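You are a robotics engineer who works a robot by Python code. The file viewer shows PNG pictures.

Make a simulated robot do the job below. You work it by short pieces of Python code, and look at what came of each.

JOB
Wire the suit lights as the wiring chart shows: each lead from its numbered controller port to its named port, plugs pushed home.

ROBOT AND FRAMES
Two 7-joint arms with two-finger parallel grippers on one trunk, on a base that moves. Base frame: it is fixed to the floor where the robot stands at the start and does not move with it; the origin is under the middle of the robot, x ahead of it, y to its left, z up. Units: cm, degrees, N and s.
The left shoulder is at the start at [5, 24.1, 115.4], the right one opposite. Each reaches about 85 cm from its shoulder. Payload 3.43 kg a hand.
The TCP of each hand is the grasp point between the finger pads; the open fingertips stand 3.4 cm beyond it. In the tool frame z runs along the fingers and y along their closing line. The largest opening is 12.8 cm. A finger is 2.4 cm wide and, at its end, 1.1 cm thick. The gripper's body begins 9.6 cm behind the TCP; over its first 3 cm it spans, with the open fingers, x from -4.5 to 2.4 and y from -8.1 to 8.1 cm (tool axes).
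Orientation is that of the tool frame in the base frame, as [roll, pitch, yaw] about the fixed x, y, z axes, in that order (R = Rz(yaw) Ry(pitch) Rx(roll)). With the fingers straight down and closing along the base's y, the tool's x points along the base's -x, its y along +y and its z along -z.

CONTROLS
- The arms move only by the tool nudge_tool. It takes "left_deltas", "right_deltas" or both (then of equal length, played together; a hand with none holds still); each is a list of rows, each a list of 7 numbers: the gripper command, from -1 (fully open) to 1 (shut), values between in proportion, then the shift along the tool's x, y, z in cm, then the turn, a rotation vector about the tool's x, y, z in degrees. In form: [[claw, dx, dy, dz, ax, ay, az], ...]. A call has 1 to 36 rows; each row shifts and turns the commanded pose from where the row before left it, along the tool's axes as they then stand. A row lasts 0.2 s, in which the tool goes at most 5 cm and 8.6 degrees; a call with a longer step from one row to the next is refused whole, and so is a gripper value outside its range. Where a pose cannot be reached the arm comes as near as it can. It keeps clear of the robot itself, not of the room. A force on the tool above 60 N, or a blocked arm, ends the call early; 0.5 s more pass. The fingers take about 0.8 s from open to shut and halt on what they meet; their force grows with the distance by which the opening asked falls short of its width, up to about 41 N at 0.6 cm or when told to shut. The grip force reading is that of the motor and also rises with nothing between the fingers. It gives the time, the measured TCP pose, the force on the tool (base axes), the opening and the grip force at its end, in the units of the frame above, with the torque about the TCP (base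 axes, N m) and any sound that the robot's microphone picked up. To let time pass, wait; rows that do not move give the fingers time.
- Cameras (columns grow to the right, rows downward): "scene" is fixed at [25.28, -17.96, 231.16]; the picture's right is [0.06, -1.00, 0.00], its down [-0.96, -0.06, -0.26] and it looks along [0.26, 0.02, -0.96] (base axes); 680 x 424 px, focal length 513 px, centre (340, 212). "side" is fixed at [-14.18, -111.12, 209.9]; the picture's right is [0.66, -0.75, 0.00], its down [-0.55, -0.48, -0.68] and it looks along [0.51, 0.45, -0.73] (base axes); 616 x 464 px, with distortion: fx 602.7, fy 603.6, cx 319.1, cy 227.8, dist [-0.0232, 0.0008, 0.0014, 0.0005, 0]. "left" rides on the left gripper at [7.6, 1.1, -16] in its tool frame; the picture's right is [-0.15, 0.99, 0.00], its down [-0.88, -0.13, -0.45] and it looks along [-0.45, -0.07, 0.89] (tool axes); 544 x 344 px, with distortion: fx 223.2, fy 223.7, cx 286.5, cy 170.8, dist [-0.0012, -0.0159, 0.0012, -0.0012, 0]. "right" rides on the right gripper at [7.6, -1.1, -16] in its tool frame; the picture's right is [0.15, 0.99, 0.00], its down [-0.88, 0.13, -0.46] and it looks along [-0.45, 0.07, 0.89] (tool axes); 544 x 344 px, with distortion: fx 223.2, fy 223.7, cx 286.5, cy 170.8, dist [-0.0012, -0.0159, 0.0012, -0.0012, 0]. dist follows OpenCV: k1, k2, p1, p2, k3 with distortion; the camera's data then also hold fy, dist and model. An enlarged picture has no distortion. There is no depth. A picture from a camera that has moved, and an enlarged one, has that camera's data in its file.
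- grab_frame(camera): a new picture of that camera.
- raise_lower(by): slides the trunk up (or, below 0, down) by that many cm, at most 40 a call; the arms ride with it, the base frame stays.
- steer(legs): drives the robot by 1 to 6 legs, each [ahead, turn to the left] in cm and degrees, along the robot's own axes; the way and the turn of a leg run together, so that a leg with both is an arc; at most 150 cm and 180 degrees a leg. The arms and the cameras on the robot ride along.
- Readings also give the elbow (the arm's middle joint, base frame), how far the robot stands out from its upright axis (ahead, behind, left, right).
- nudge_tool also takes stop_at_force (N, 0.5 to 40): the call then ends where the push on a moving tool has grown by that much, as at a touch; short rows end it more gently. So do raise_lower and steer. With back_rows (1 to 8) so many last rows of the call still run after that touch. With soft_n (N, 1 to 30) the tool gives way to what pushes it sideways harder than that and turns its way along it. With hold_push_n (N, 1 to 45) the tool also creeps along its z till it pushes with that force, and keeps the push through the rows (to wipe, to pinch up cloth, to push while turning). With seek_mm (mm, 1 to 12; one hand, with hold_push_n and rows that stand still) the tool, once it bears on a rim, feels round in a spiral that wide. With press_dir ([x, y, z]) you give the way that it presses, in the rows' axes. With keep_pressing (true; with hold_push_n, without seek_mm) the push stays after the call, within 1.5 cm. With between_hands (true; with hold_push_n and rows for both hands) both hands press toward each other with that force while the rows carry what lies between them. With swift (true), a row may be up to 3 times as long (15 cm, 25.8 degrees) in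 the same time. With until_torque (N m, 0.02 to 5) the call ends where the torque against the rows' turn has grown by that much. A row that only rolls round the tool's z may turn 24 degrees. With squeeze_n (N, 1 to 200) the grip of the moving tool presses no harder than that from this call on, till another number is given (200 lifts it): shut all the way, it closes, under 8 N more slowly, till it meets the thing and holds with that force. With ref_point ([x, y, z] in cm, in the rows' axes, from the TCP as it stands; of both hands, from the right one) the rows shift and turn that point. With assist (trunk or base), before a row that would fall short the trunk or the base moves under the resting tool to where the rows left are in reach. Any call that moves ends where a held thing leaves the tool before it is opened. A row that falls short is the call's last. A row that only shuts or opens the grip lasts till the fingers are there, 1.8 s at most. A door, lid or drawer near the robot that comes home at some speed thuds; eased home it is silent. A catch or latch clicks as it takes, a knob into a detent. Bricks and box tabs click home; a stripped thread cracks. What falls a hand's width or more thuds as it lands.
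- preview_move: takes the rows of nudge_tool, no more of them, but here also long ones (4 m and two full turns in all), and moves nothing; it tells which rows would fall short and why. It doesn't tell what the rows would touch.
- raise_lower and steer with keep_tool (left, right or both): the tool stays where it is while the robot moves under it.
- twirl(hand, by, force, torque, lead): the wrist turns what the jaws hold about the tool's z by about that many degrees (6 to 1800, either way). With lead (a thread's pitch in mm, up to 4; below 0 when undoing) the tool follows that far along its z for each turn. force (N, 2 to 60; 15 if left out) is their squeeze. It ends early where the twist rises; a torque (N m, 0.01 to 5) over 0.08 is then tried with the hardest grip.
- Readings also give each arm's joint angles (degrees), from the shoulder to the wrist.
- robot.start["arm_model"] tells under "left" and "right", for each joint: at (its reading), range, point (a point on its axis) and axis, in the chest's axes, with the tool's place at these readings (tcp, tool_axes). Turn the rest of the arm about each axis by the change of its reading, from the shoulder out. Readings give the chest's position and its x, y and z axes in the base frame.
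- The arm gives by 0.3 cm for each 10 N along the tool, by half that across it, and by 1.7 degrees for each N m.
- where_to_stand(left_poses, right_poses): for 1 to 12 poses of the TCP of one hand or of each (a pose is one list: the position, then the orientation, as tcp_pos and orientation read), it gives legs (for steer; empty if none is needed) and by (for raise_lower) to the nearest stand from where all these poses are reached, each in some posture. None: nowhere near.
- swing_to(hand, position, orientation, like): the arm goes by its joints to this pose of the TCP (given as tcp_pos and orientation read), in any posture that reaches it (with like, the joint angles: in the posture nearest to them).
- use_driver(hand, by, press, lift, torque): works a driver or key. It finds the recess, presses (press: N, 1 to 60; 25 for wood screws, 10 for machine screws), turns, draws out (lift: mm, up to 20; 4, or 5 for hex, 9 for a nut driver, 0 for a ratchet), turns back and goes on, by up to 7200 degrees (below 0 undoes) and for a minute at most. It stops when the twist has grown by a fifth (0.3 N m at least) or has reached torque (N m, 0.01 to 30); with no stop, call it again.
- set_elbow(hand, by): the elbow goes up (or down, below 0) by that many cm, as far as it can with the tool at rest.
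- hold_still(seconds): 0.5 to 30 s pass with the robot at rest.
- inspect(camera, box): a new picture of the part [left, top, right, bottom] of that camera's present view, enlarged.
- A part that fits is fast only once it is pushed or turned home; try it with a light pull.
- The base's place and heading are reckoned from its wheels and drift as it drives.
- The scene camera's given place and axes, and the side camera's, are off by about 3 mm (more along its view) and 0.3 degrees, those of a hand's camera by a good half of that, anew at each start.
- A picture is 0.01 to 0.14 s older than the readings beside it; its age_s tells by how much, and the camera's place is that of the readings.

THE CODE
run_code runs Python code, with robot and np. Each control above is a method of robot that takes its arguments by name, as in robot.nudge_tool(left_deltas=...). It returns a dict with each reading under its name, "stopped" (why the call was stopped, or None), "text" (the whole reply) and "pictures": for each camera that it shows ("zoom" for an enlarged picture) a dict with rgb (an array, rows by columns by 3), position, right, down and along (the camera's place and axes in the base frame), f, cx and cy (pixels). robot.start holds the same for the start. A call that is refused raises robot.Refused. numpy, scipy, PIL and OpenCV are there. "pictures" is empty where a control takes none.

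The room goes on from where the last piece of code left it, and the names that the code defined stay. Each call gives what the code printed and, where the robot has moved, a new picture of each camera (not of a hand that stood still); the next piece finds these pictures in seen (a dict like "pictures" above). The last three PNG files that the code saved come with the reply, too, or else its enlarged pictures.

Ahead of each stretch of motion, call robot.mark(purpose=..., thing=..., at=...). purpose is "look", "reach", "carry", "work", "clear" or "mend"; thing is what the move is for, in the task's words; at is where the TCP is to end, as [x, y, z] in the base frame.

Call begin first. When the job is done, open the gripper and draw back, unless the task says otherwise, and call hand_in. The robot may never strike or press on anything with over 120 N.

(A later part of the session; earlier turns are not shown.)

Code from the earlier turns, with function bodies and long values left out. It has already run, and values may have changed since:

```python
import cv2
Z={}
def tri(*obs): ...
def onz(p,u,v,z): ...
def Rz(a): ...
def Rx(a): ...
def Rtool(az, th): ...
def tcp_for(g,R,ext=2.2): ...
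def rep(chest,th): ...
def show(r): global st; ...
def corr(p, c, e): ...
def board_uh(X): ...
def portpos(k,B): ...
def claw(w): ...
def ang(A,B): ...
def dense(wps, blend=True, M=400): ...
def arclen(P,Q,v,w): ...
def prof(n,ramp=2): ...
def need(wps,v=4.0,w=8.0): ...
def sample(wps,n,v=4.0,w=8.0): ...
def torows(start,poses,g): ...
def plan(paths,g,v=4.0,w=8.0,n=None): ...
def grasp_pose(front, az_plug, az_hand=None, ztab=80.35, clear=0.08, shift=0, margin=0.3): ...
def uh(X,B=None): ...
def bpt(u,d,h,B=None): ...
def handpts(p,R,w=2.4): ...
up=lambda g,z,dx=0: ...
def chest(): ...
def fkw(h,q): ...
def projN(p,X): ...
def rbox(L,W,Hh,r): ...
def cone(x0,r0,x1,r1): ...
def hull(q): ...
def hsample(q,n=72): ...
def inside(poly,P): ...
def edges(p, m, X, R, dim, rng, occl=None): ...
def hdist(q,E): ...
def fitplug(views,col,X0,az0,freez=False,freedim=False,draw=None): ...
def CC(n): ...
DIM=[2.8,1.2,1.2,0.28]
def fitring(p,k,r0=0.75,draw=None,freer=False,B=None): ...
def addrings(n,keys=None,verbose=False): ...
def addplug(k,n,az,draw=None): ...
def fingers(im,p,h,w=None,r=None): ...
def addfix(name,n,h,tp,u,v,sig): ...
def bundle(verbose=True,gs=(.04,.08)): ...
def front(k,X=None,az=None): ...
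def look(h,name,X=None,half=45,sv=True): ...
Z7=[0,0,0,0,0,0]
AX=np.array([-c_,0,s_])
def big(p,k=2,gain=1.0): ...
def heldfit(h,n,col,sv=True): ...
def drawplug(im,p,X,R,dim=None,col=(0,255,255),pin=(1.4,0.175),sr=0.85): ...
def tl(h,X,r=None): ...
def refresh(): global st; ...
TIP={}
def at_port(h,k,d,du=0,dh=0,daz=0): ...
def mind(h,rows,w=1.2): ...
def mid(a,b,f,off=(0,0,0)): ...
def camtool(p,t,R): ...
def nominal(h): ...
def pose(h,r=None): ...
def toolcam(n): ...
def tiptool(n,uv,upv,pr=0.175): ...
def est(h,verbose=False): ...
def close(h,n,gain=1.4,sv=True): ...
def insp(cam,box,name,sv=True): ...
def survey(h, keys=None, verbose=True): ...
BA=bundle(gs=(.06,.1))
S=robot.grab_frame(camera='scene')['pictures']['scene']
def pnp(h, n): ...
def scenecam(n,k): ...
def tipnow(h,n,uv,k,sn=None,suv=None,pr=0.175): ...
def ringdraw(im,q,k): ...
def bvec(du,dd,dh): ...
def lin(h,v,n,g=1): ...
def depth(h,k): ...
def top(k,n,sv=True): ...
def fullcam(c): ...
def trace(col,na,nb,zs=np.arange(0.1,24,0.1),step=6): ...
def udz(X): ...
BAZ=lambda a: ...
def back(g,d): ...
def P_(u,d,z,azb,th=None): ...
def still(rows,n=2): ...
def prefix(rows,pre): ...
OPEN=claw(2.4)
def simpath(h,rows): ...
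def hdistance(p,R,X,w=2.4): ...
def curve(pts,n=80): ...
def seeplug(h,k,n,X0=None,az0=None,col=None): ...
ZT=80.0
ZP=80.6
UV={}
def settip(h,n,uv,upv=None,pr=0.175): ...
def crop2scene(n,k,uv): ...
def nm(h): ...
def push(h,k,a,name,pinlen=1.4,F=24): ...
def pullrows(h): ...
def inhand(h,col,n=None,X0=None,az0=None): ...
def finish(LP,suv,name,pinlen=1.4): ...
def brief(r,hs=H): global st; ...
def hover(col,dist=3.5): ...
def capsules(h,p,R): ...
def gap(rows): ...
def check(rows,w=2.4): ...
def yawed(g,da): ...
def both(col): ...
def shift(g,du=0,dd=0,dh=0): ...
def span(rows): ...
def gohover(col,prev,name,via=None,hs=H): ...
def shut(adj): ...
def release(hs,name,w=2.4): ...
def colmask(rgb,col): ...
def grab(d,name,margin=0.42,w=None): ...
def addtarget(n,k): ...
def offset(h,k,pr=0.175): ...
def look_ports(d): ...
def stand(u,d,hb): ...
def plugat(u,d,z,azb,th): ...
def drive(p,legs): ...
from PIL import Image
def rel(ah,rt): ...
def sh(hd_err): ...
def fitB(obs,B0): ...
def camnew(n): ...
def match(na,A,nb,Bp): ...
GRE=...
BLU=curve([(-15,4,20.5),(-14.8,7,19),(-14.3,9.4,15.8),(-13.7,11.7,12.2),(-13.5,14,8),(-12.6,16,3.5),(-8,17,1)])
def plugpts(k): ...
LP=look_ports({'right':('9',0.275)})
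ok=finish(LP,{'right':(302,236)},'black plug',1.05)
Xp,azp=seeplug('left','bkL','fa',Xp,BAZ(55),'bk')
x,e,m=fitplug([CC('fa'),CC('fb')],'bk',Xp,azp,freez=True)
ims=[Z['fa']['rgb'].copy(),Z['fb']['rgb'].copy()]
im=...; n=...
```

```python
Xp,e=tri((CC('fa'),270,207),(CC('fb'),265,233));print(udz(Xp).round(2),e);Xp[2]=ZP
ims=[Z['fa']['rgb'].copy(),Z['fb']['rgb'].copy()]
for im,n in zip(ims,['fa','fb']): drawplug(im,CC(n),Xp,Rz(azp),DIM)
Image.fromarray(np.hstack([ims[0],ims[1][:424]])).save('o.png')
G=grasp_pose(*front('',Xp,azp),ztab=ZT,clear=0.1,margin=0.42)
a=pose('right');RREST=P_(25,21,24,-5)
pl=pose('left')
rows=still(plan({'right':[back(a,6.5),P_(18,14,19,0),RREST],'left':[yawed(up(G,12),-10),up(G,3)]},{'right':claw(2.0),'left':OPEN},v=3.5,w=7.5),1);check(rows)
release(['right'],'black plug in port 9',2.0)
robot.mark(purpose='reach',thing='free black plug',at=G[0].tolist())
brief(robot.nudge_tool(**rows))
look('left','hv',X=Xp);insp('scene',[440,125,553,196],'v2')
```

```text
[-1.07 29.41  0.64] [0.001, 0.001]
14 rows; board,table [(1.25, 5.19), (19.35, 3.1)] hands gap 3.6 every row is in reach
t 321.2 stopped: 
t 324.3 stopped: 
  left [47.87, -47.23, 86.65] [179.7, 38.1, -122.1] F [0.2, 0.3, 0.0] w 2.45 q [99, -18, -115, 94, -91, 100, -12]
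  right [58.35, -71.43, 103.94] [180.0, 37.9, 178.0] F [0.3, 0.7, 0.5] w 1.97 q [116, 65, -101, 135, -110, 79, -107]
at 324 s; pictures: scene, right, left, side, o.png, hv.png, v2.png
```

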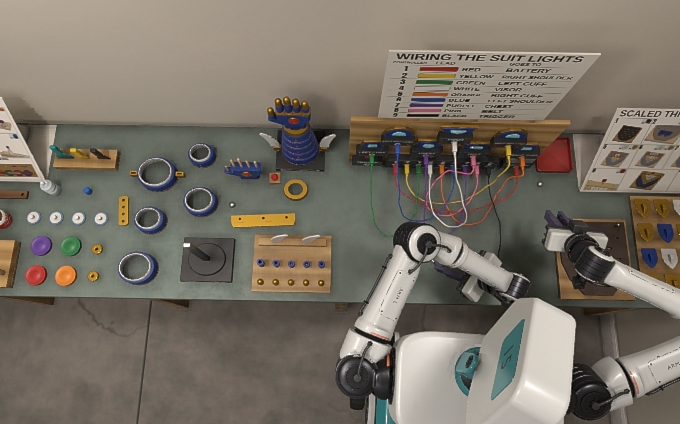

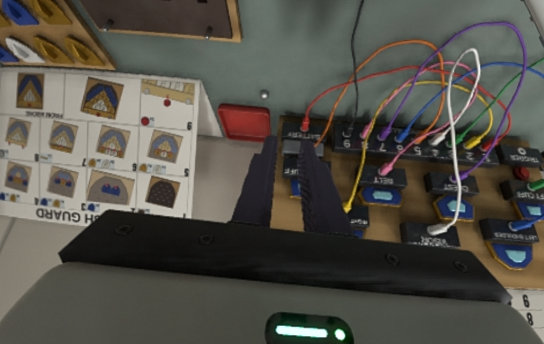

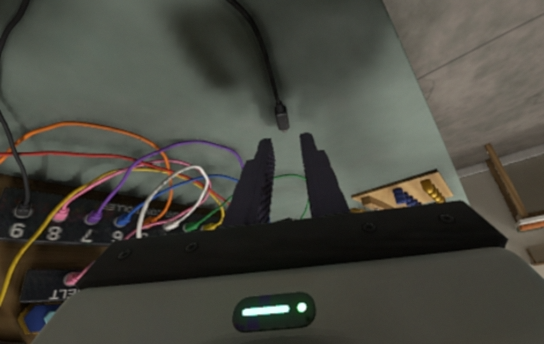

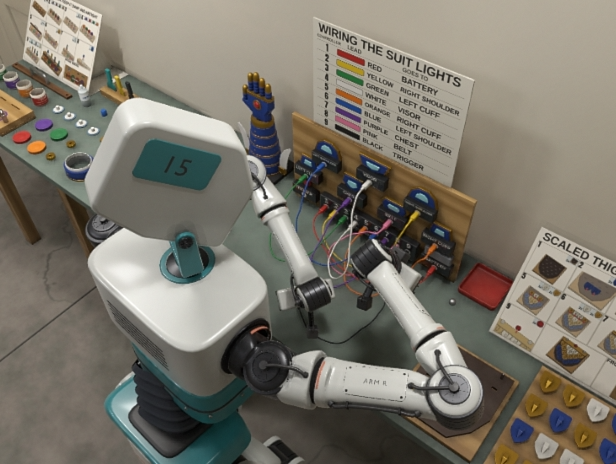

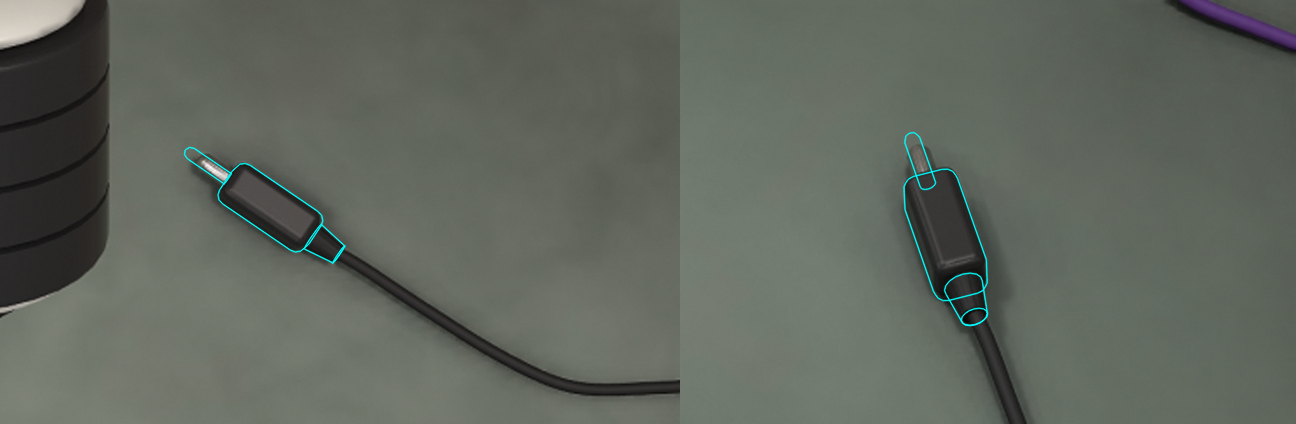

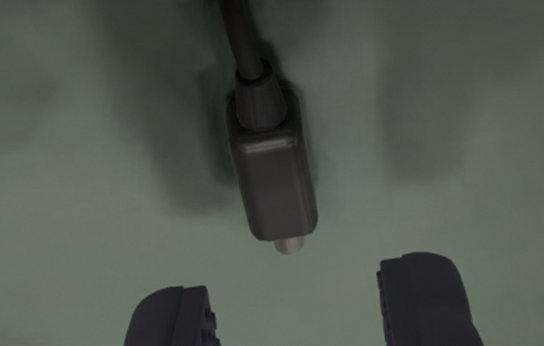

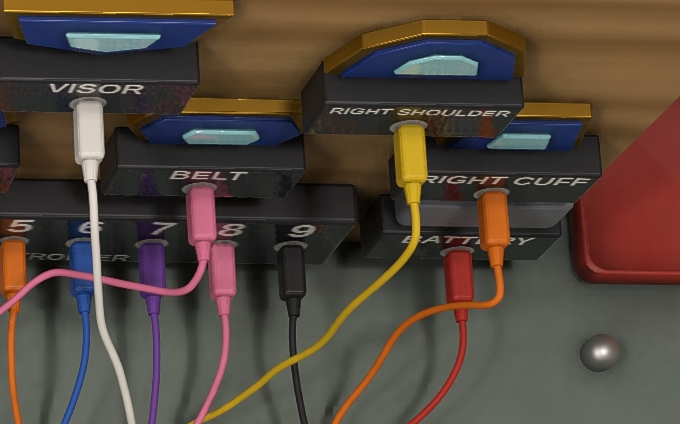

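```python
if 'colmask0' not in globals(): colmask0=colmask
def colmask(rgb,col):
    if col!='bk': return colmask0(rgb,col)
    f=cv2.GaussianBlur(rgb.astype(np.float32),(0,0),1.2)+8;n=f/f.sum(2,keepdims=True)
    return (n[...,0]-n[...,1]+0.014)/0.014
im=Z['hv']['rgb'].copy();im0=im.copy();drawplug(im0,CC('hv'),Xp,Rz(azp),DIM)
X2,az2=seeplug('left','bkL','hv',Xp,azp,'bk');drawplug(im,CC('hv'),X2,Rz(az2),DIM)
m=(np.clip(colmask(Z['hv']['rgb'],'bk')*0.5+0.5,0,1)*255).astype(np.uint8)
Image.fromarray(np.hstack([im0,im,np.dstack([m]*3)])).save('o.png')
```

```text
bkL u,d [-1.05 29.42] az_b 54.6 moved [-0.01 -0.02] err 0.76 49
at 324 s; pictures: o.png
```

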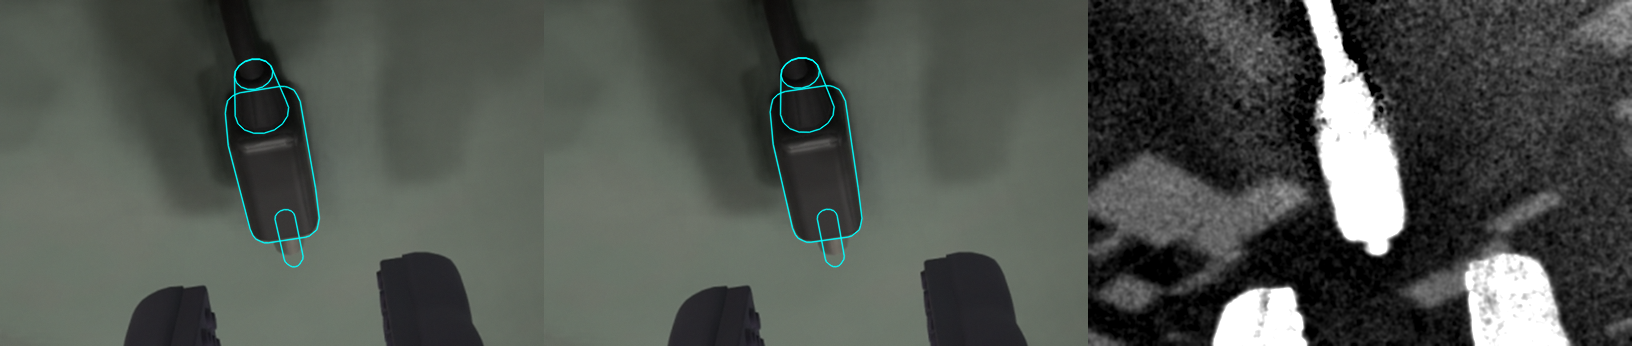

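```python
N=grab({'left':('bk',X2,az2,None)},'free black plug')
```

```text
bkL u,d [-1.05 29.42] az_b 54.8 moved [0. 0.] err 1.0 50
t 325.4 stopped: 
  left [48.0, -47.32, 83.38] [-179.5, 38.0, -122.1] F [-0.4, 0.9, 0.6] w 2.46 q [93, -18, -117, 92, -96, 100, -11]
left before closing: front beyond finger 0.44 y 0.01 yaw -1.6 tips above table -0.0 err 1.16 45
t 326.2 stopped: 
  left [47.99, -47.55, 83.46] [-179.5, 38.0, -122.1] F [0.0, 0.1, -0.5] w 1.08 q [93, -18, -116, 92, -96, 100, -11]
closed
at 326 s; pictures: scene, left, side, o.png
```

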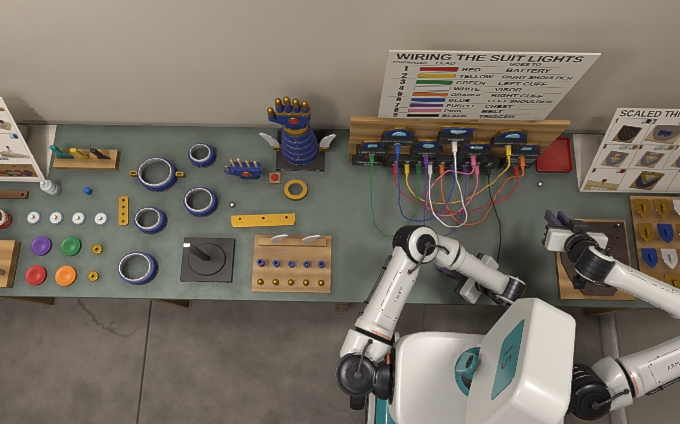

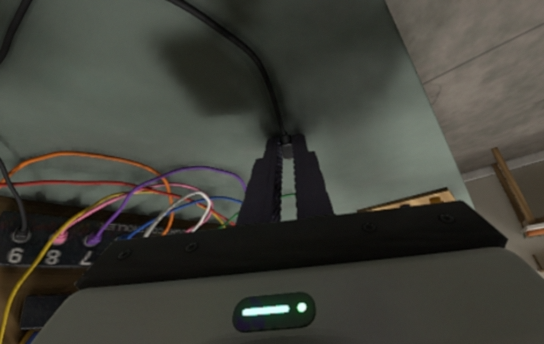

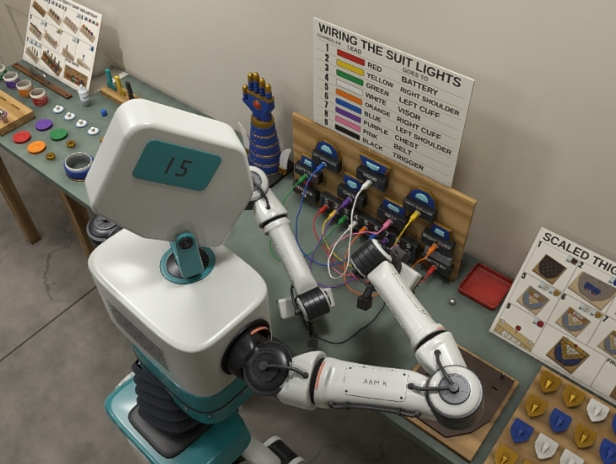

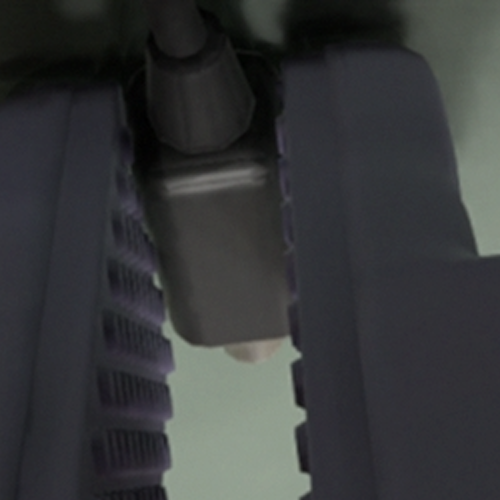

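```python
settip('left',N['left'],(554,331),pr=0.275)
a=pose('left')
WL=[yawed(shift(up(a,6),-2,-0.5),-8),plugat(-13,24.5,11,18,38),at_port('left','TRIGGER',14,du=4.3,dh=5.2)]
rows=still(plan({'left':WL},1,v=3.0,w=7),1);check(rows,1.1)
P=simpath('left',rows['left_deltas']);print('span',[round(float(np.linalg.norm(p+R_@(TIP['left']-4.9*AX)-bpt(14,3.9,0))),1) for p,R_ in P])
for nme,Cv in [('gre',GRE),('blu',BLU)]: print(nme,[round(float(hdistance(p,R_,Cv,1.1).min()),1) for p,R_ in P])
robot.mark(purpose='carry',thing='black plug to TRIGGER',at=at_port('left','TRIGGER',1.3)[0].tolist())
brief(robot.nudge_tool(**rows),['left'])
insp('scene',[350,130,560,300],'v3')
```

```text
left tip along,y,up [ 4.61  0.02 -2.83] front of plug beyond finger 0.17
13 rows; board,table [(15.57, 0.9)] hands gap 7.2 every row is in reach
span [30.2, 30.2, 30.4, 31.1, 32.0, 33.1, 34.5, 35.2, 35.2, 35.4, 35.7, 35.9, 35.9]
gre [16.9, 16.5, 16.3, 14.9, 13.4, 12.3, 11.6, 10.6, 9.2, 7.3, 5.8, 5.1, 5.1]
blu [12.7, 12.6, 12.9, 12.3, 11.8, 11.4, 10.5, 9.0, 6.8, 5.0, 4.2, 4.0, 4.0]
t 329.2 stopped: 
  left [59.38, -27.99, 92.56] [179.7, 37.7, -177.6] F [0.1, 0.4, -0.3] w 1.08 q [115, 44, -126, 134, -130, 69, -76]
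at 329 s; pictures: scene, left, side, v3.png
```

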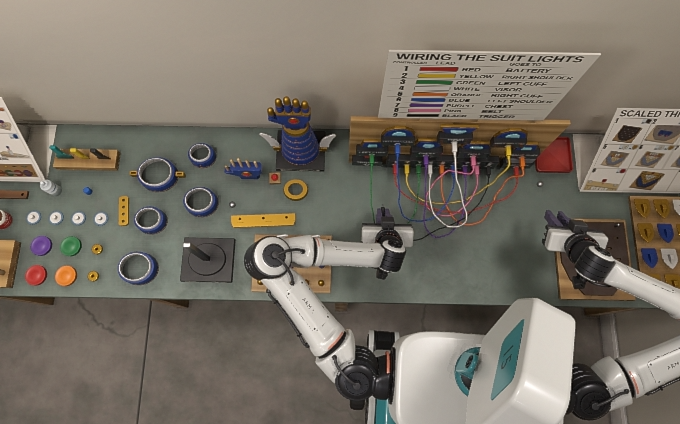

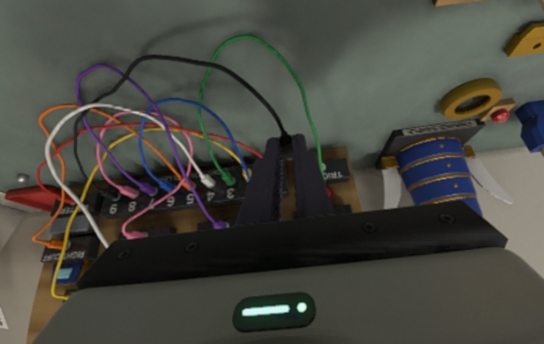

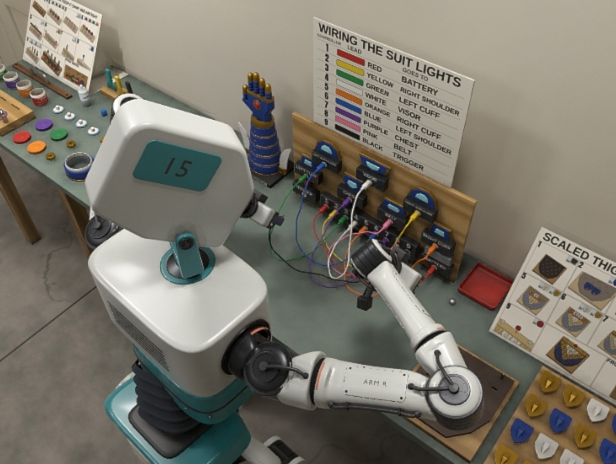

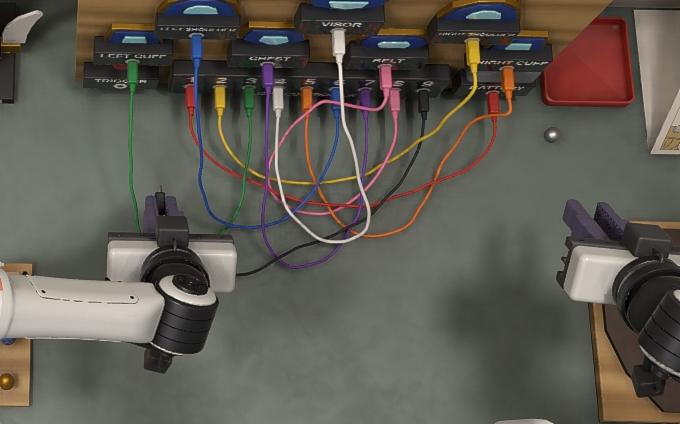

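```python
WL=[at_port('left','TRIGGER',7,du=3.8,dh=2.6),at_port('left','TRIGGER',4.6,du=0.7,dh=1.2),at_port('left','TRIGGER',1.3)]
rows=still(plan({'left':WL},1,v=1.8,w=7),1);check(rows,1.1)
P=simpath('left',rows['left_deltas'])+[at_port('left','TRIGGER',-1.05)]
for k in ['1','LCUFF','LSH']: print(k,[round(float(hdistance(p,R_,plugpts(k),1.1).min()),1) for p,R_ in P])
for nme,Cv in [('gre',GRE),('blu',BLU)]: print(nme,[round(float(hdistance(p,R_,Cv,1.1).min()),1) for p,R_ in P])
robot.mark(purpose='carry',thing='black plug to TRIGGER',at=WL[-1][0].tolist())
brief(robot.nudge_tool(**rows,stop_at_force=6),['left'])
LP=look_ports({'left':('TRIGGER',0.275)})
insp('scene',[350,130,560,300],'v3')
```

```text
12 rows; board,table [(2.87, 4.17)] hands gap 30.4 every row is in reach
1 [12.4, 11.3, 9.8, 8.3, 7.0, 6.2, 6.3, 6.3, 6.1, 6.1, 6.2, 6.2, 5.9]
LCUFF [11.2, 10.3, 9.0, 7.8, 6.9, 6.1, 5.7, 5.0, 4.2, 3.7, 3.4, 3.4, 1.5]
LSH [14.9, 14.3, 13.4, 12.5, 11.1, 10.0, 9.5, 9.0, 8.3, 7.6, 7.3, 7.3, 5.5]
gre [4.4, 3.4, 2.1, 1.3, 1.0, 0.3, 0.0, 0.0, 0.0, 0.0, 0.0, 0.0, 0.0]
blu [3.5, 3.2, 3.1, 2.6, 2.7, 3.4, 4.5, 4.1, 3.0, 2.3, 2.1, 2.1, 1.7]
t 335.5 stopped: 
  left [71.38, -23.36, 87.72] [-179.8, 38.1, -177.3] F [1.2, -0.4, 0.8] w 1.08 q [105, 44, -126, 107, -131, 52, -94]
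  own ring [ 0.01 -0.07] 19 0.002
left 1 rings; by hand camera and table height: du,d,dh [0.16 1.45 0.21]
left TRIGGER tip du,d,dh [0.17 1.48 0.15]
at 335 s; pictures: scene, left, side, o.png, v3.png
```

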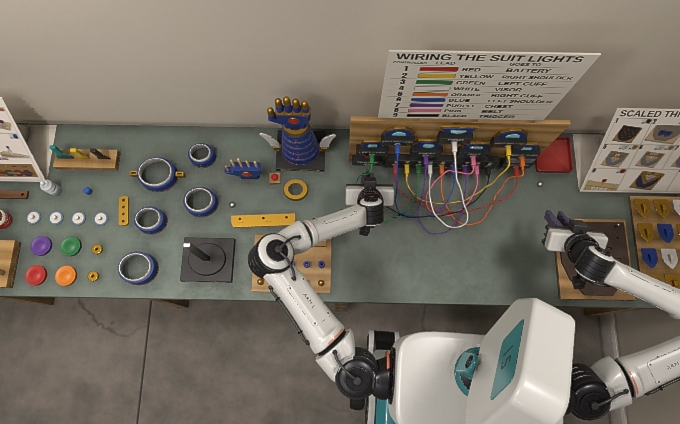

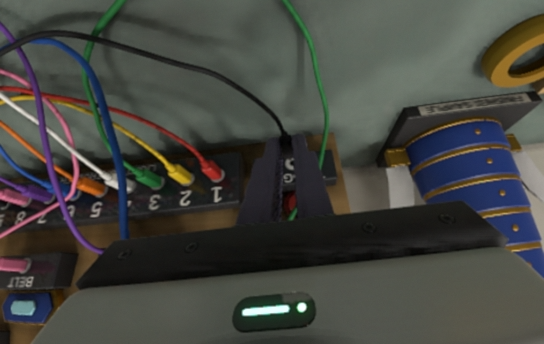

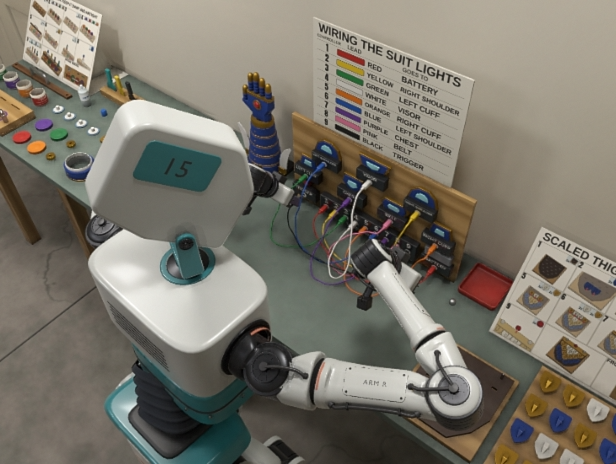

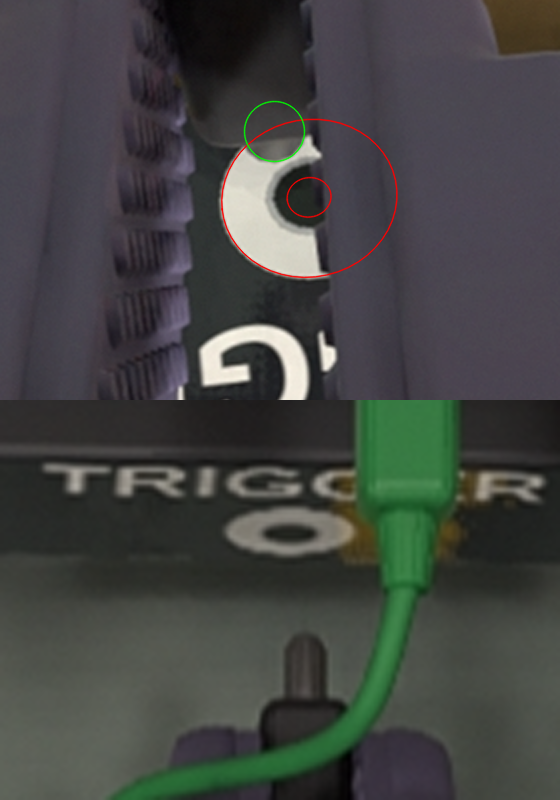

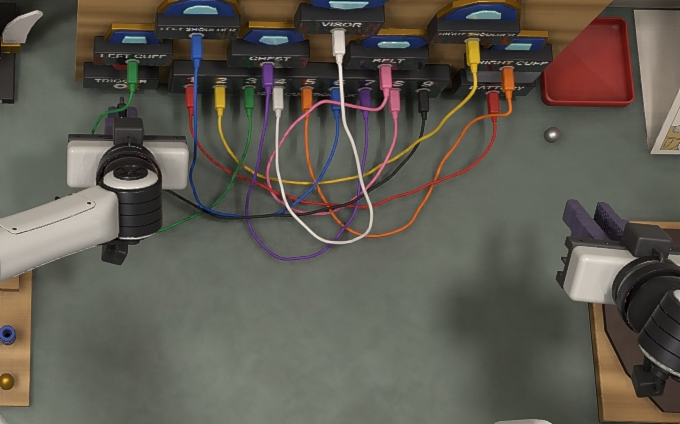

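```python
ok=finish(LP,{'left':(305,252)},'black plug',1.05);print(ok)
insp('scene',[352,125,465,196],'v1')
```

```text
left 1 rings; by hand camera and table height: du,d,dh [0.16 1.45 0.21]
   with the scene camera [0.18 1.39 0.17] [0.019, 0.019] tip along,y,up [ 4.68  0.02 -2.87] before [ 4.61  0.02 -2.83]
t 336.3 stopped: 
  own ring [ 0.01 -0.04] 19 0.004
left 1 rings; by hand camera and table height: du,d,dh [-0.01  0.3  -0.03]
t 339.1 stopped: stopped in row 11 (left hand): the force on the tool changed by as much as 
  left [73.85, -23.03, 87.59] [-180.0, 37.3, -177.2] F [-6.6, 1.1, 2.2] w 1.08 q [104, 42, -125, 100, -126, 49, -98]
  > heard: snap
left TRIGGER tip du,d,dh [ 0.04 -1.05 -0.11]
t 339.9 stopped: 
  left [73.8, -23.08, 87.49] [179.9, 38.1, -177.1] F [2.6, -0.2, 0.4] w 1.08 q [103, 42, -125, 101, -128, 50, -97]
left TRIGGER tip du,d,dh [-0.02 -1.04 -0.15]
True
at 340 s; pictures: scene, left, side, o.png, v1.png
```

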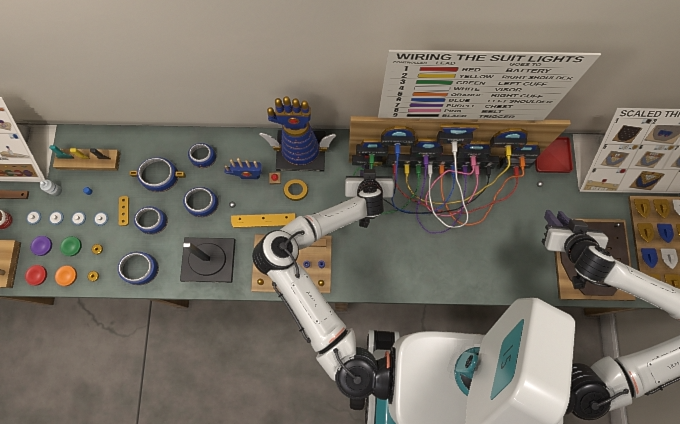

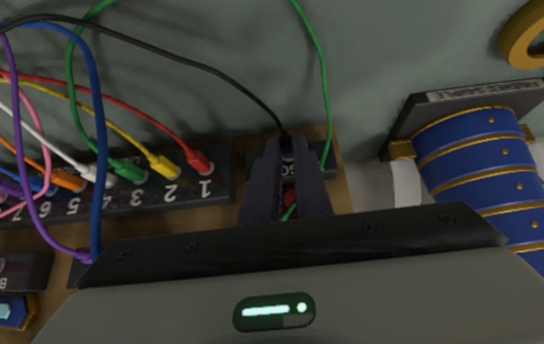

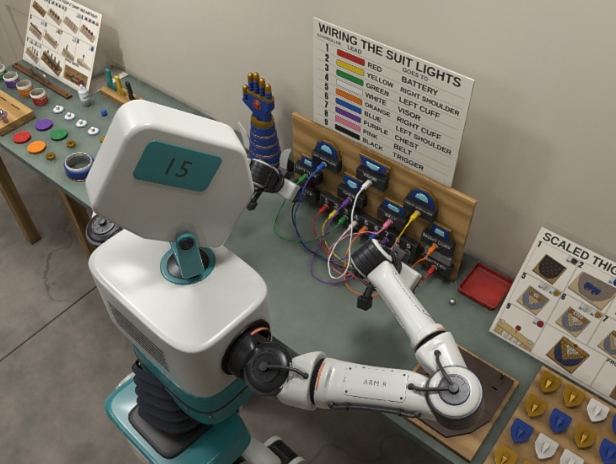

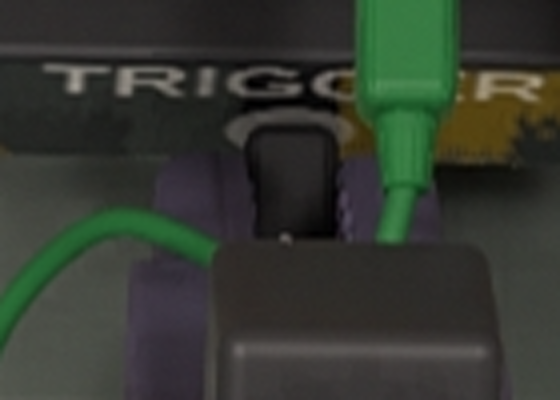

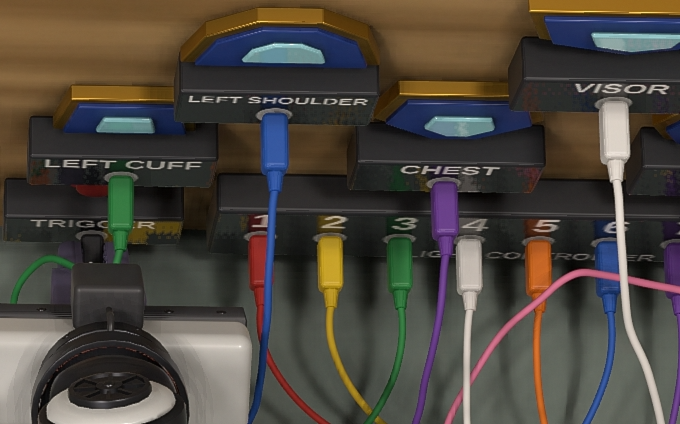

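```python
a=pose('left');LREST=P_(-25,22,24,5)
rows=plan({'left':[shift(back(a,6.5),0,1.0),P_(-23.5,16,18,0),LREST]},claw(2.2),v=3.2,w=7.5)
n=len(rows['left_deltas'])
for r_ in rows['left_deltas'][-3:]: r_[0]=-1
rows['right_deltas']=[[claw(2.0)]+Z7]*(n-3)+[[-1]+Z7]*3
rows=still(rows,1);check(rows)
P=simpath('left',rows['left_deltas']);print([round(float(hdistance(p,R_,plugpts('LCUFF'),2.2).min()),1) for p,R_ in P],[udz(p).round(0).tolist() for p,R_ in P[-5:]])
release(['left'],'black plug in TRIGGER',2.2)
robot.mark(purpose='clear',thing='wired suit lights',at=LREST[0].tolist())
brief(robot.nudge_tool(**rows))
insp('scene',[352,125,465,196],'v1');insp('scene',[440,125,553,196],'v2');insp('side',[255,120,480,300],'v3')
```

```text
11 rows; board,table [(1.32, 4.79), (18.02, 20.56)] hands gap 34.3 every row is in reach
[1.8, 2.0, 2.5, 3.5, 6.0, 8.8, 11.7, 14.6, 16.5, 17.5, 17.5] [[-24.0, 18.0, 20.0], [-24.0, 20.0, 22.0], [-25.0, 21.0, 23.0], [-25.0, 22.0, 24.0], [-25.0, 22.0, 24.0]]
t 340.7 stopped: 
t 343.4 stopped: 
  left [55.2, -21.33, 104.18] [-179.8, 38.0, -172.8] F [0.2, -0.1, -0.1] w 12.77 q [134, 65, -117, 142, -107, 80, -95]
  right [58.5, -71.46, 104.0] [179.9, 38.0, 178.0] F [0.2, -0.4, 0.0] w 12.78 q [116, 65, -101, 135, -110, 79, -107]
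at 343 s; pictures: scene, right, left, side, v1.png, v2.png, v3.png
```

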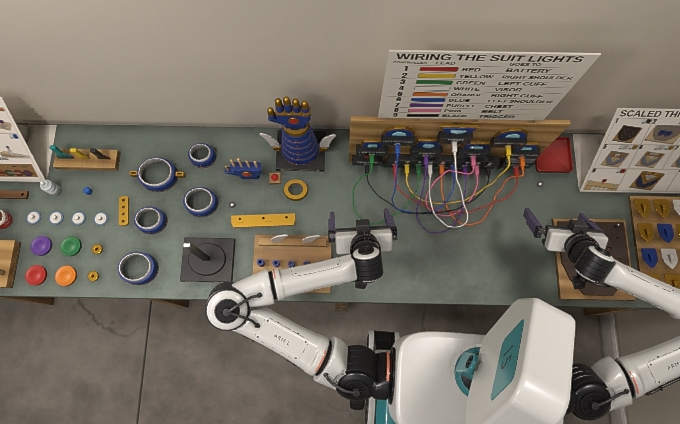

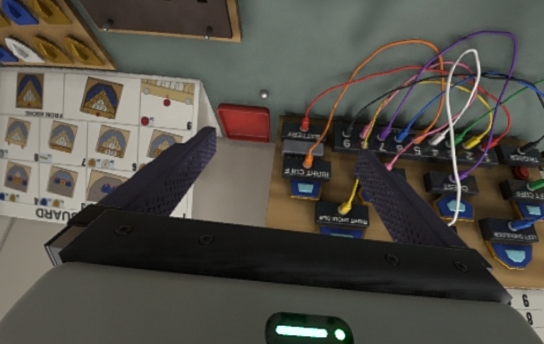

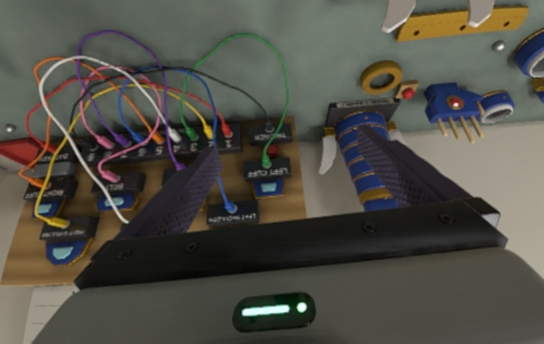

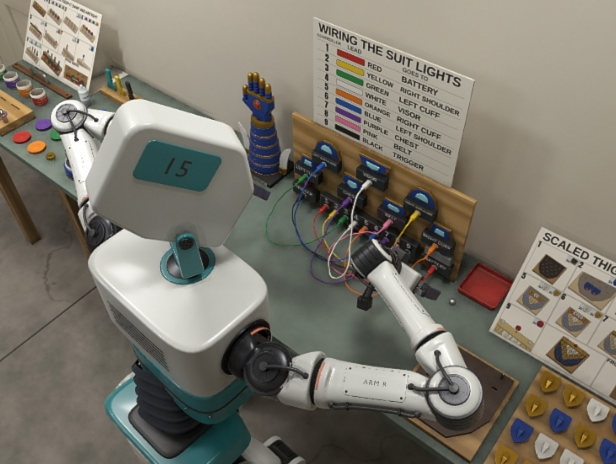

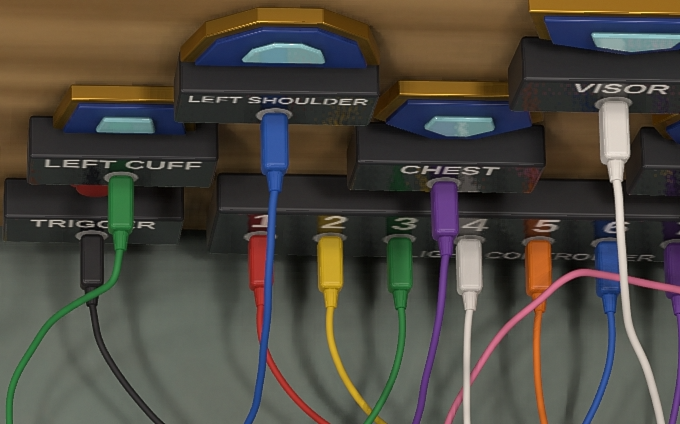

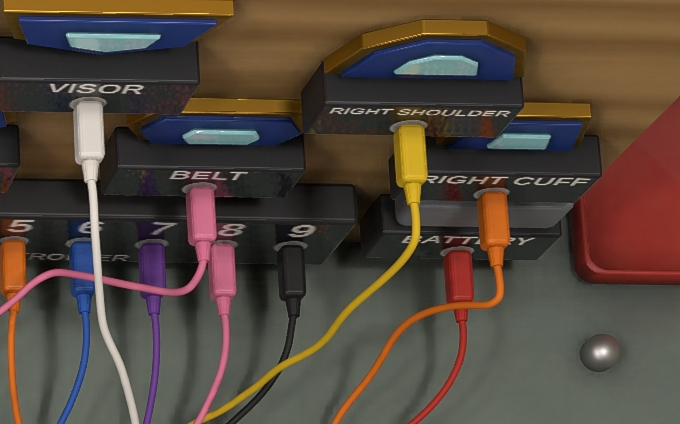

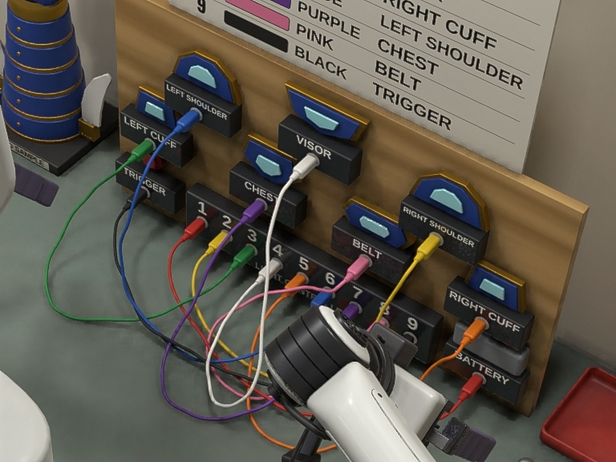

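```python
tiles=[]
for k in [str(i) for i in range(1,10)]+['BATTERY','RSH','LCUFF','VISOR','RCUFF','LSH','CHEST','BELT','TRIGGER']:
    im=top(k,nm('scene'),False)[50:400,160:420].copy();cv2.putText(im,k,(4,340),0,.7,(255,255,255),2);tiles.append(im)
Image.fromarray(np.vstack([np.hstack(tiles[i:i+6]) for i in (0,6,12)])).save('all.png')
insp('side',[305,10,485,190],'chart')
now=robot.grab_frame(camera='scene')['pictures']['scene']['rgb'];s0=robot.start['pictures']['scene']['rgb']
Image.fromarray(np.vstack([s0[80:320],now[80:320]])).resize((1700,1200),Image.BICUBIC).save('cmp.png')
```

```text
at 343 s; pictures: all.png, chart.png, cmp.png
```

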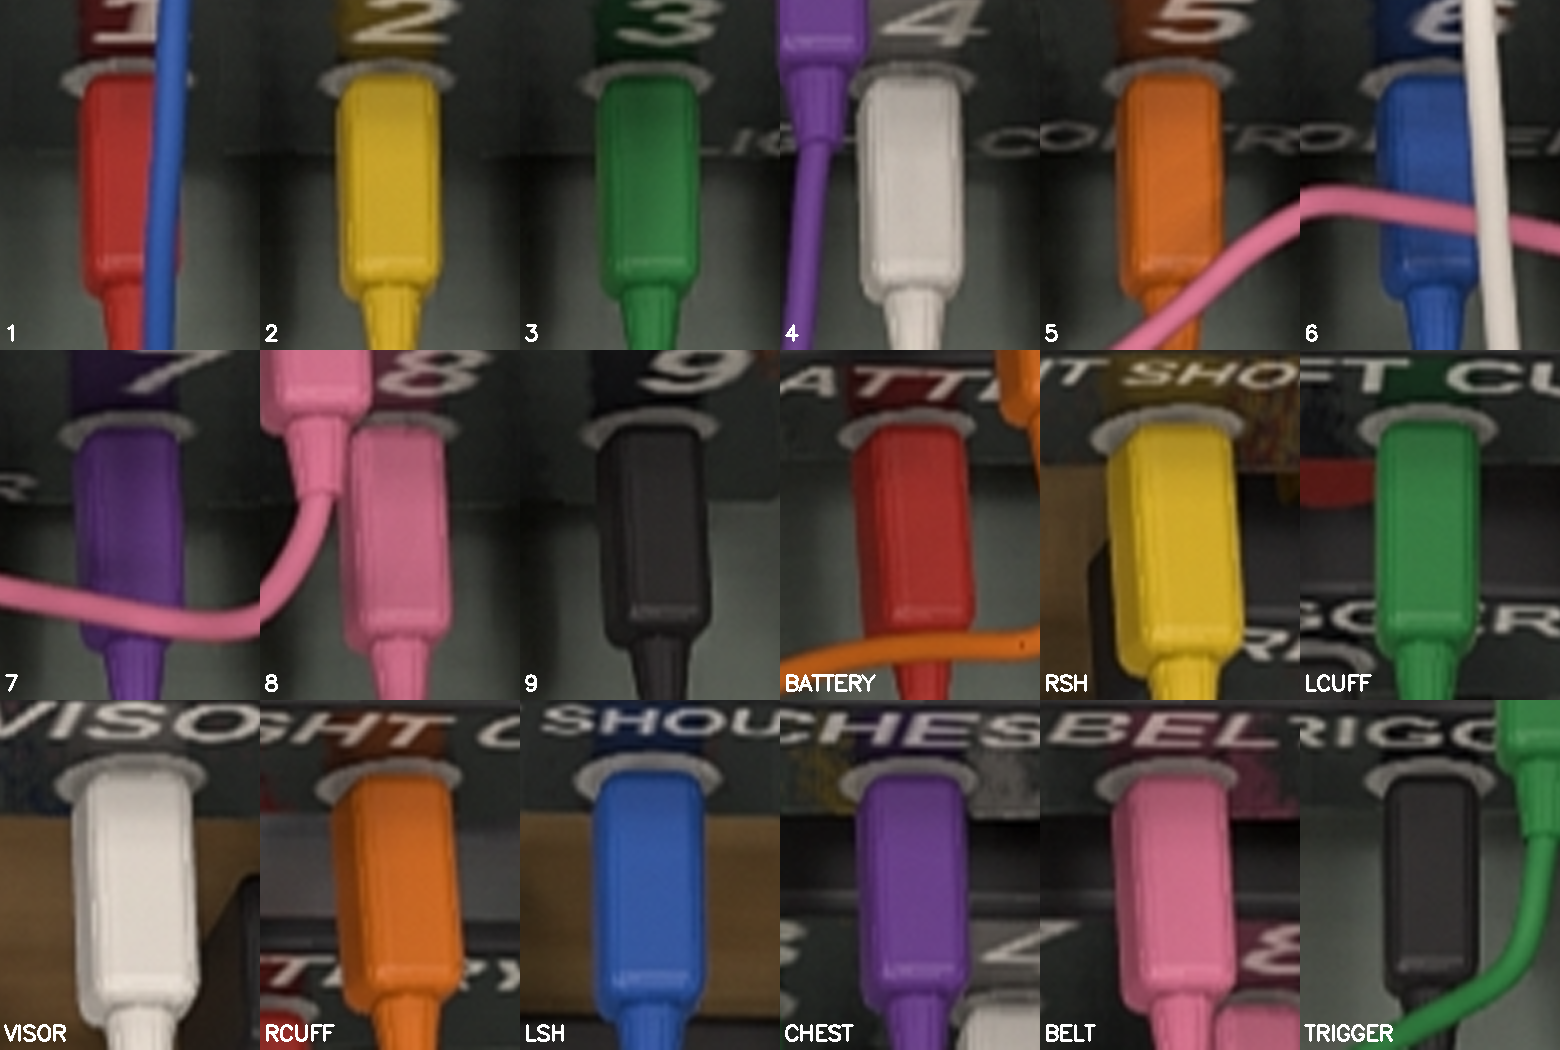

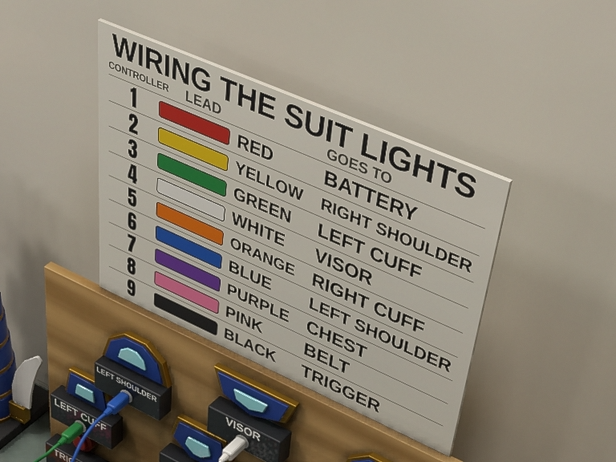

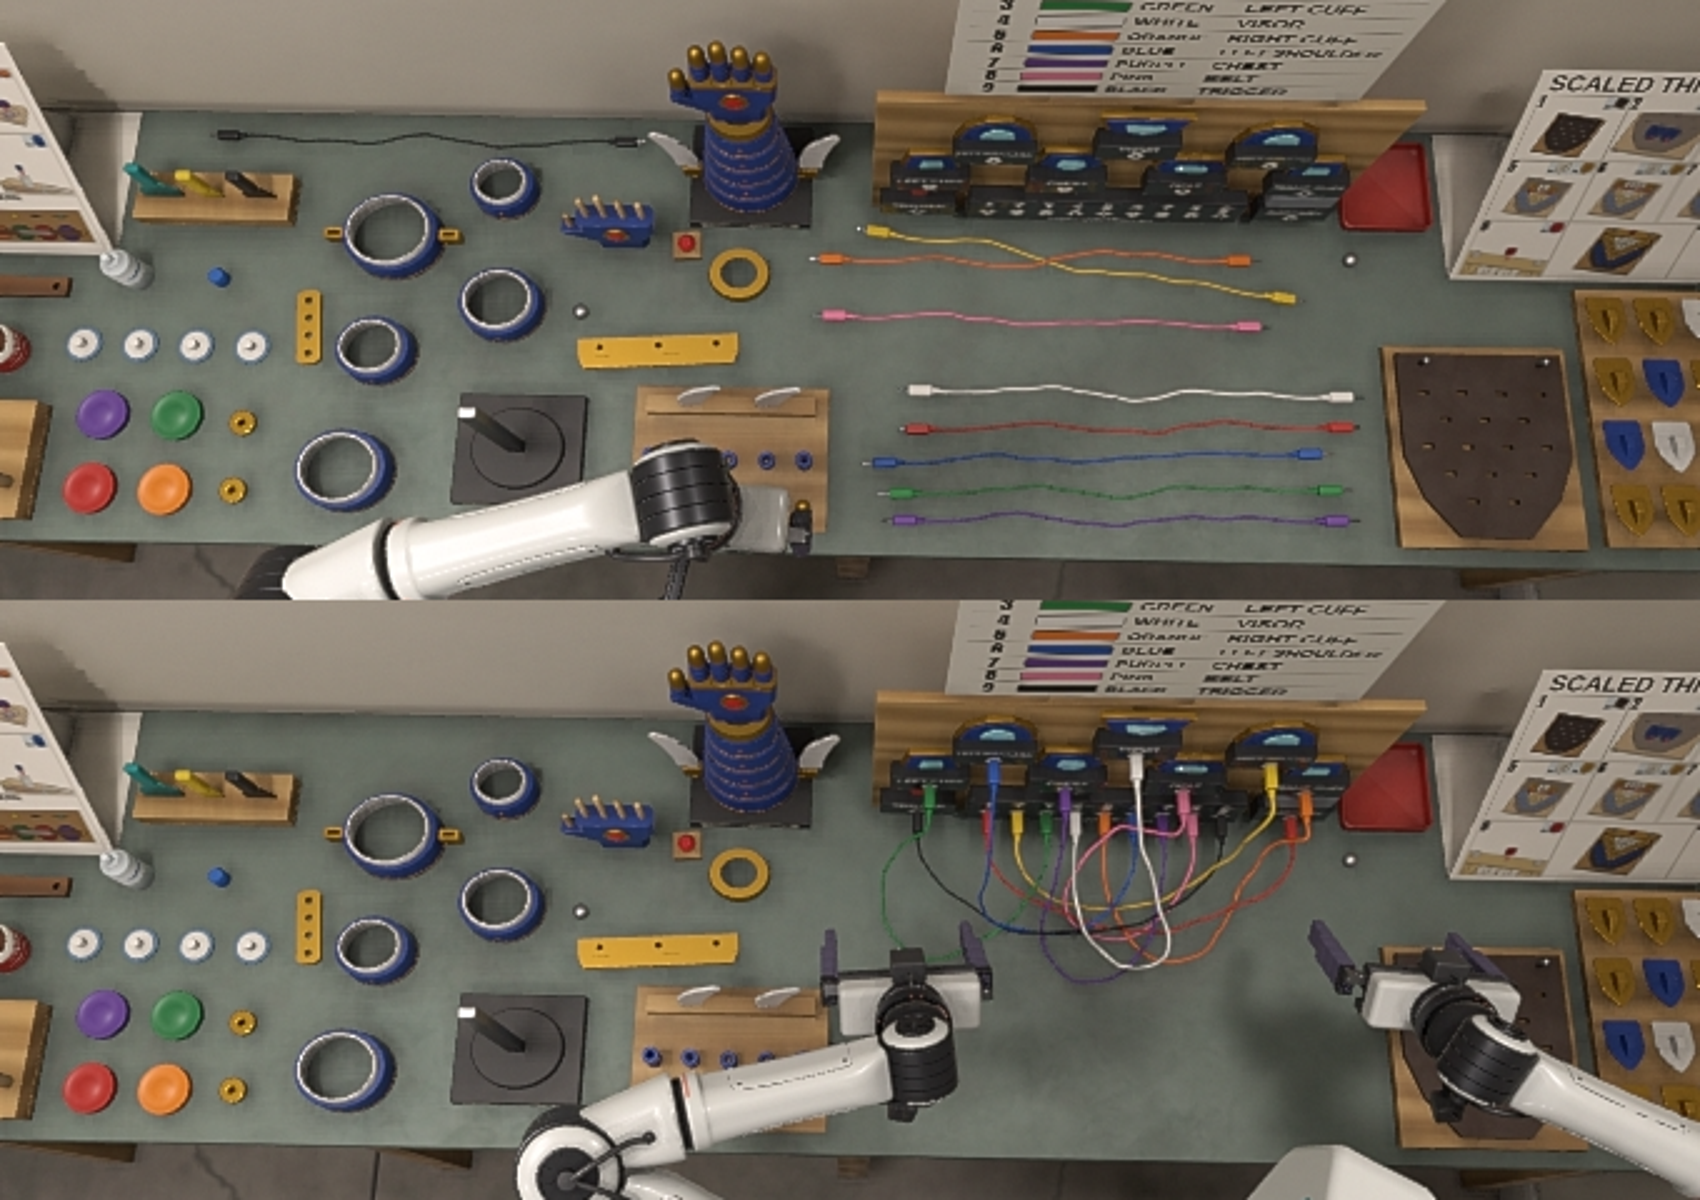

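Request:
hand_in()

```text
Handed in.
```

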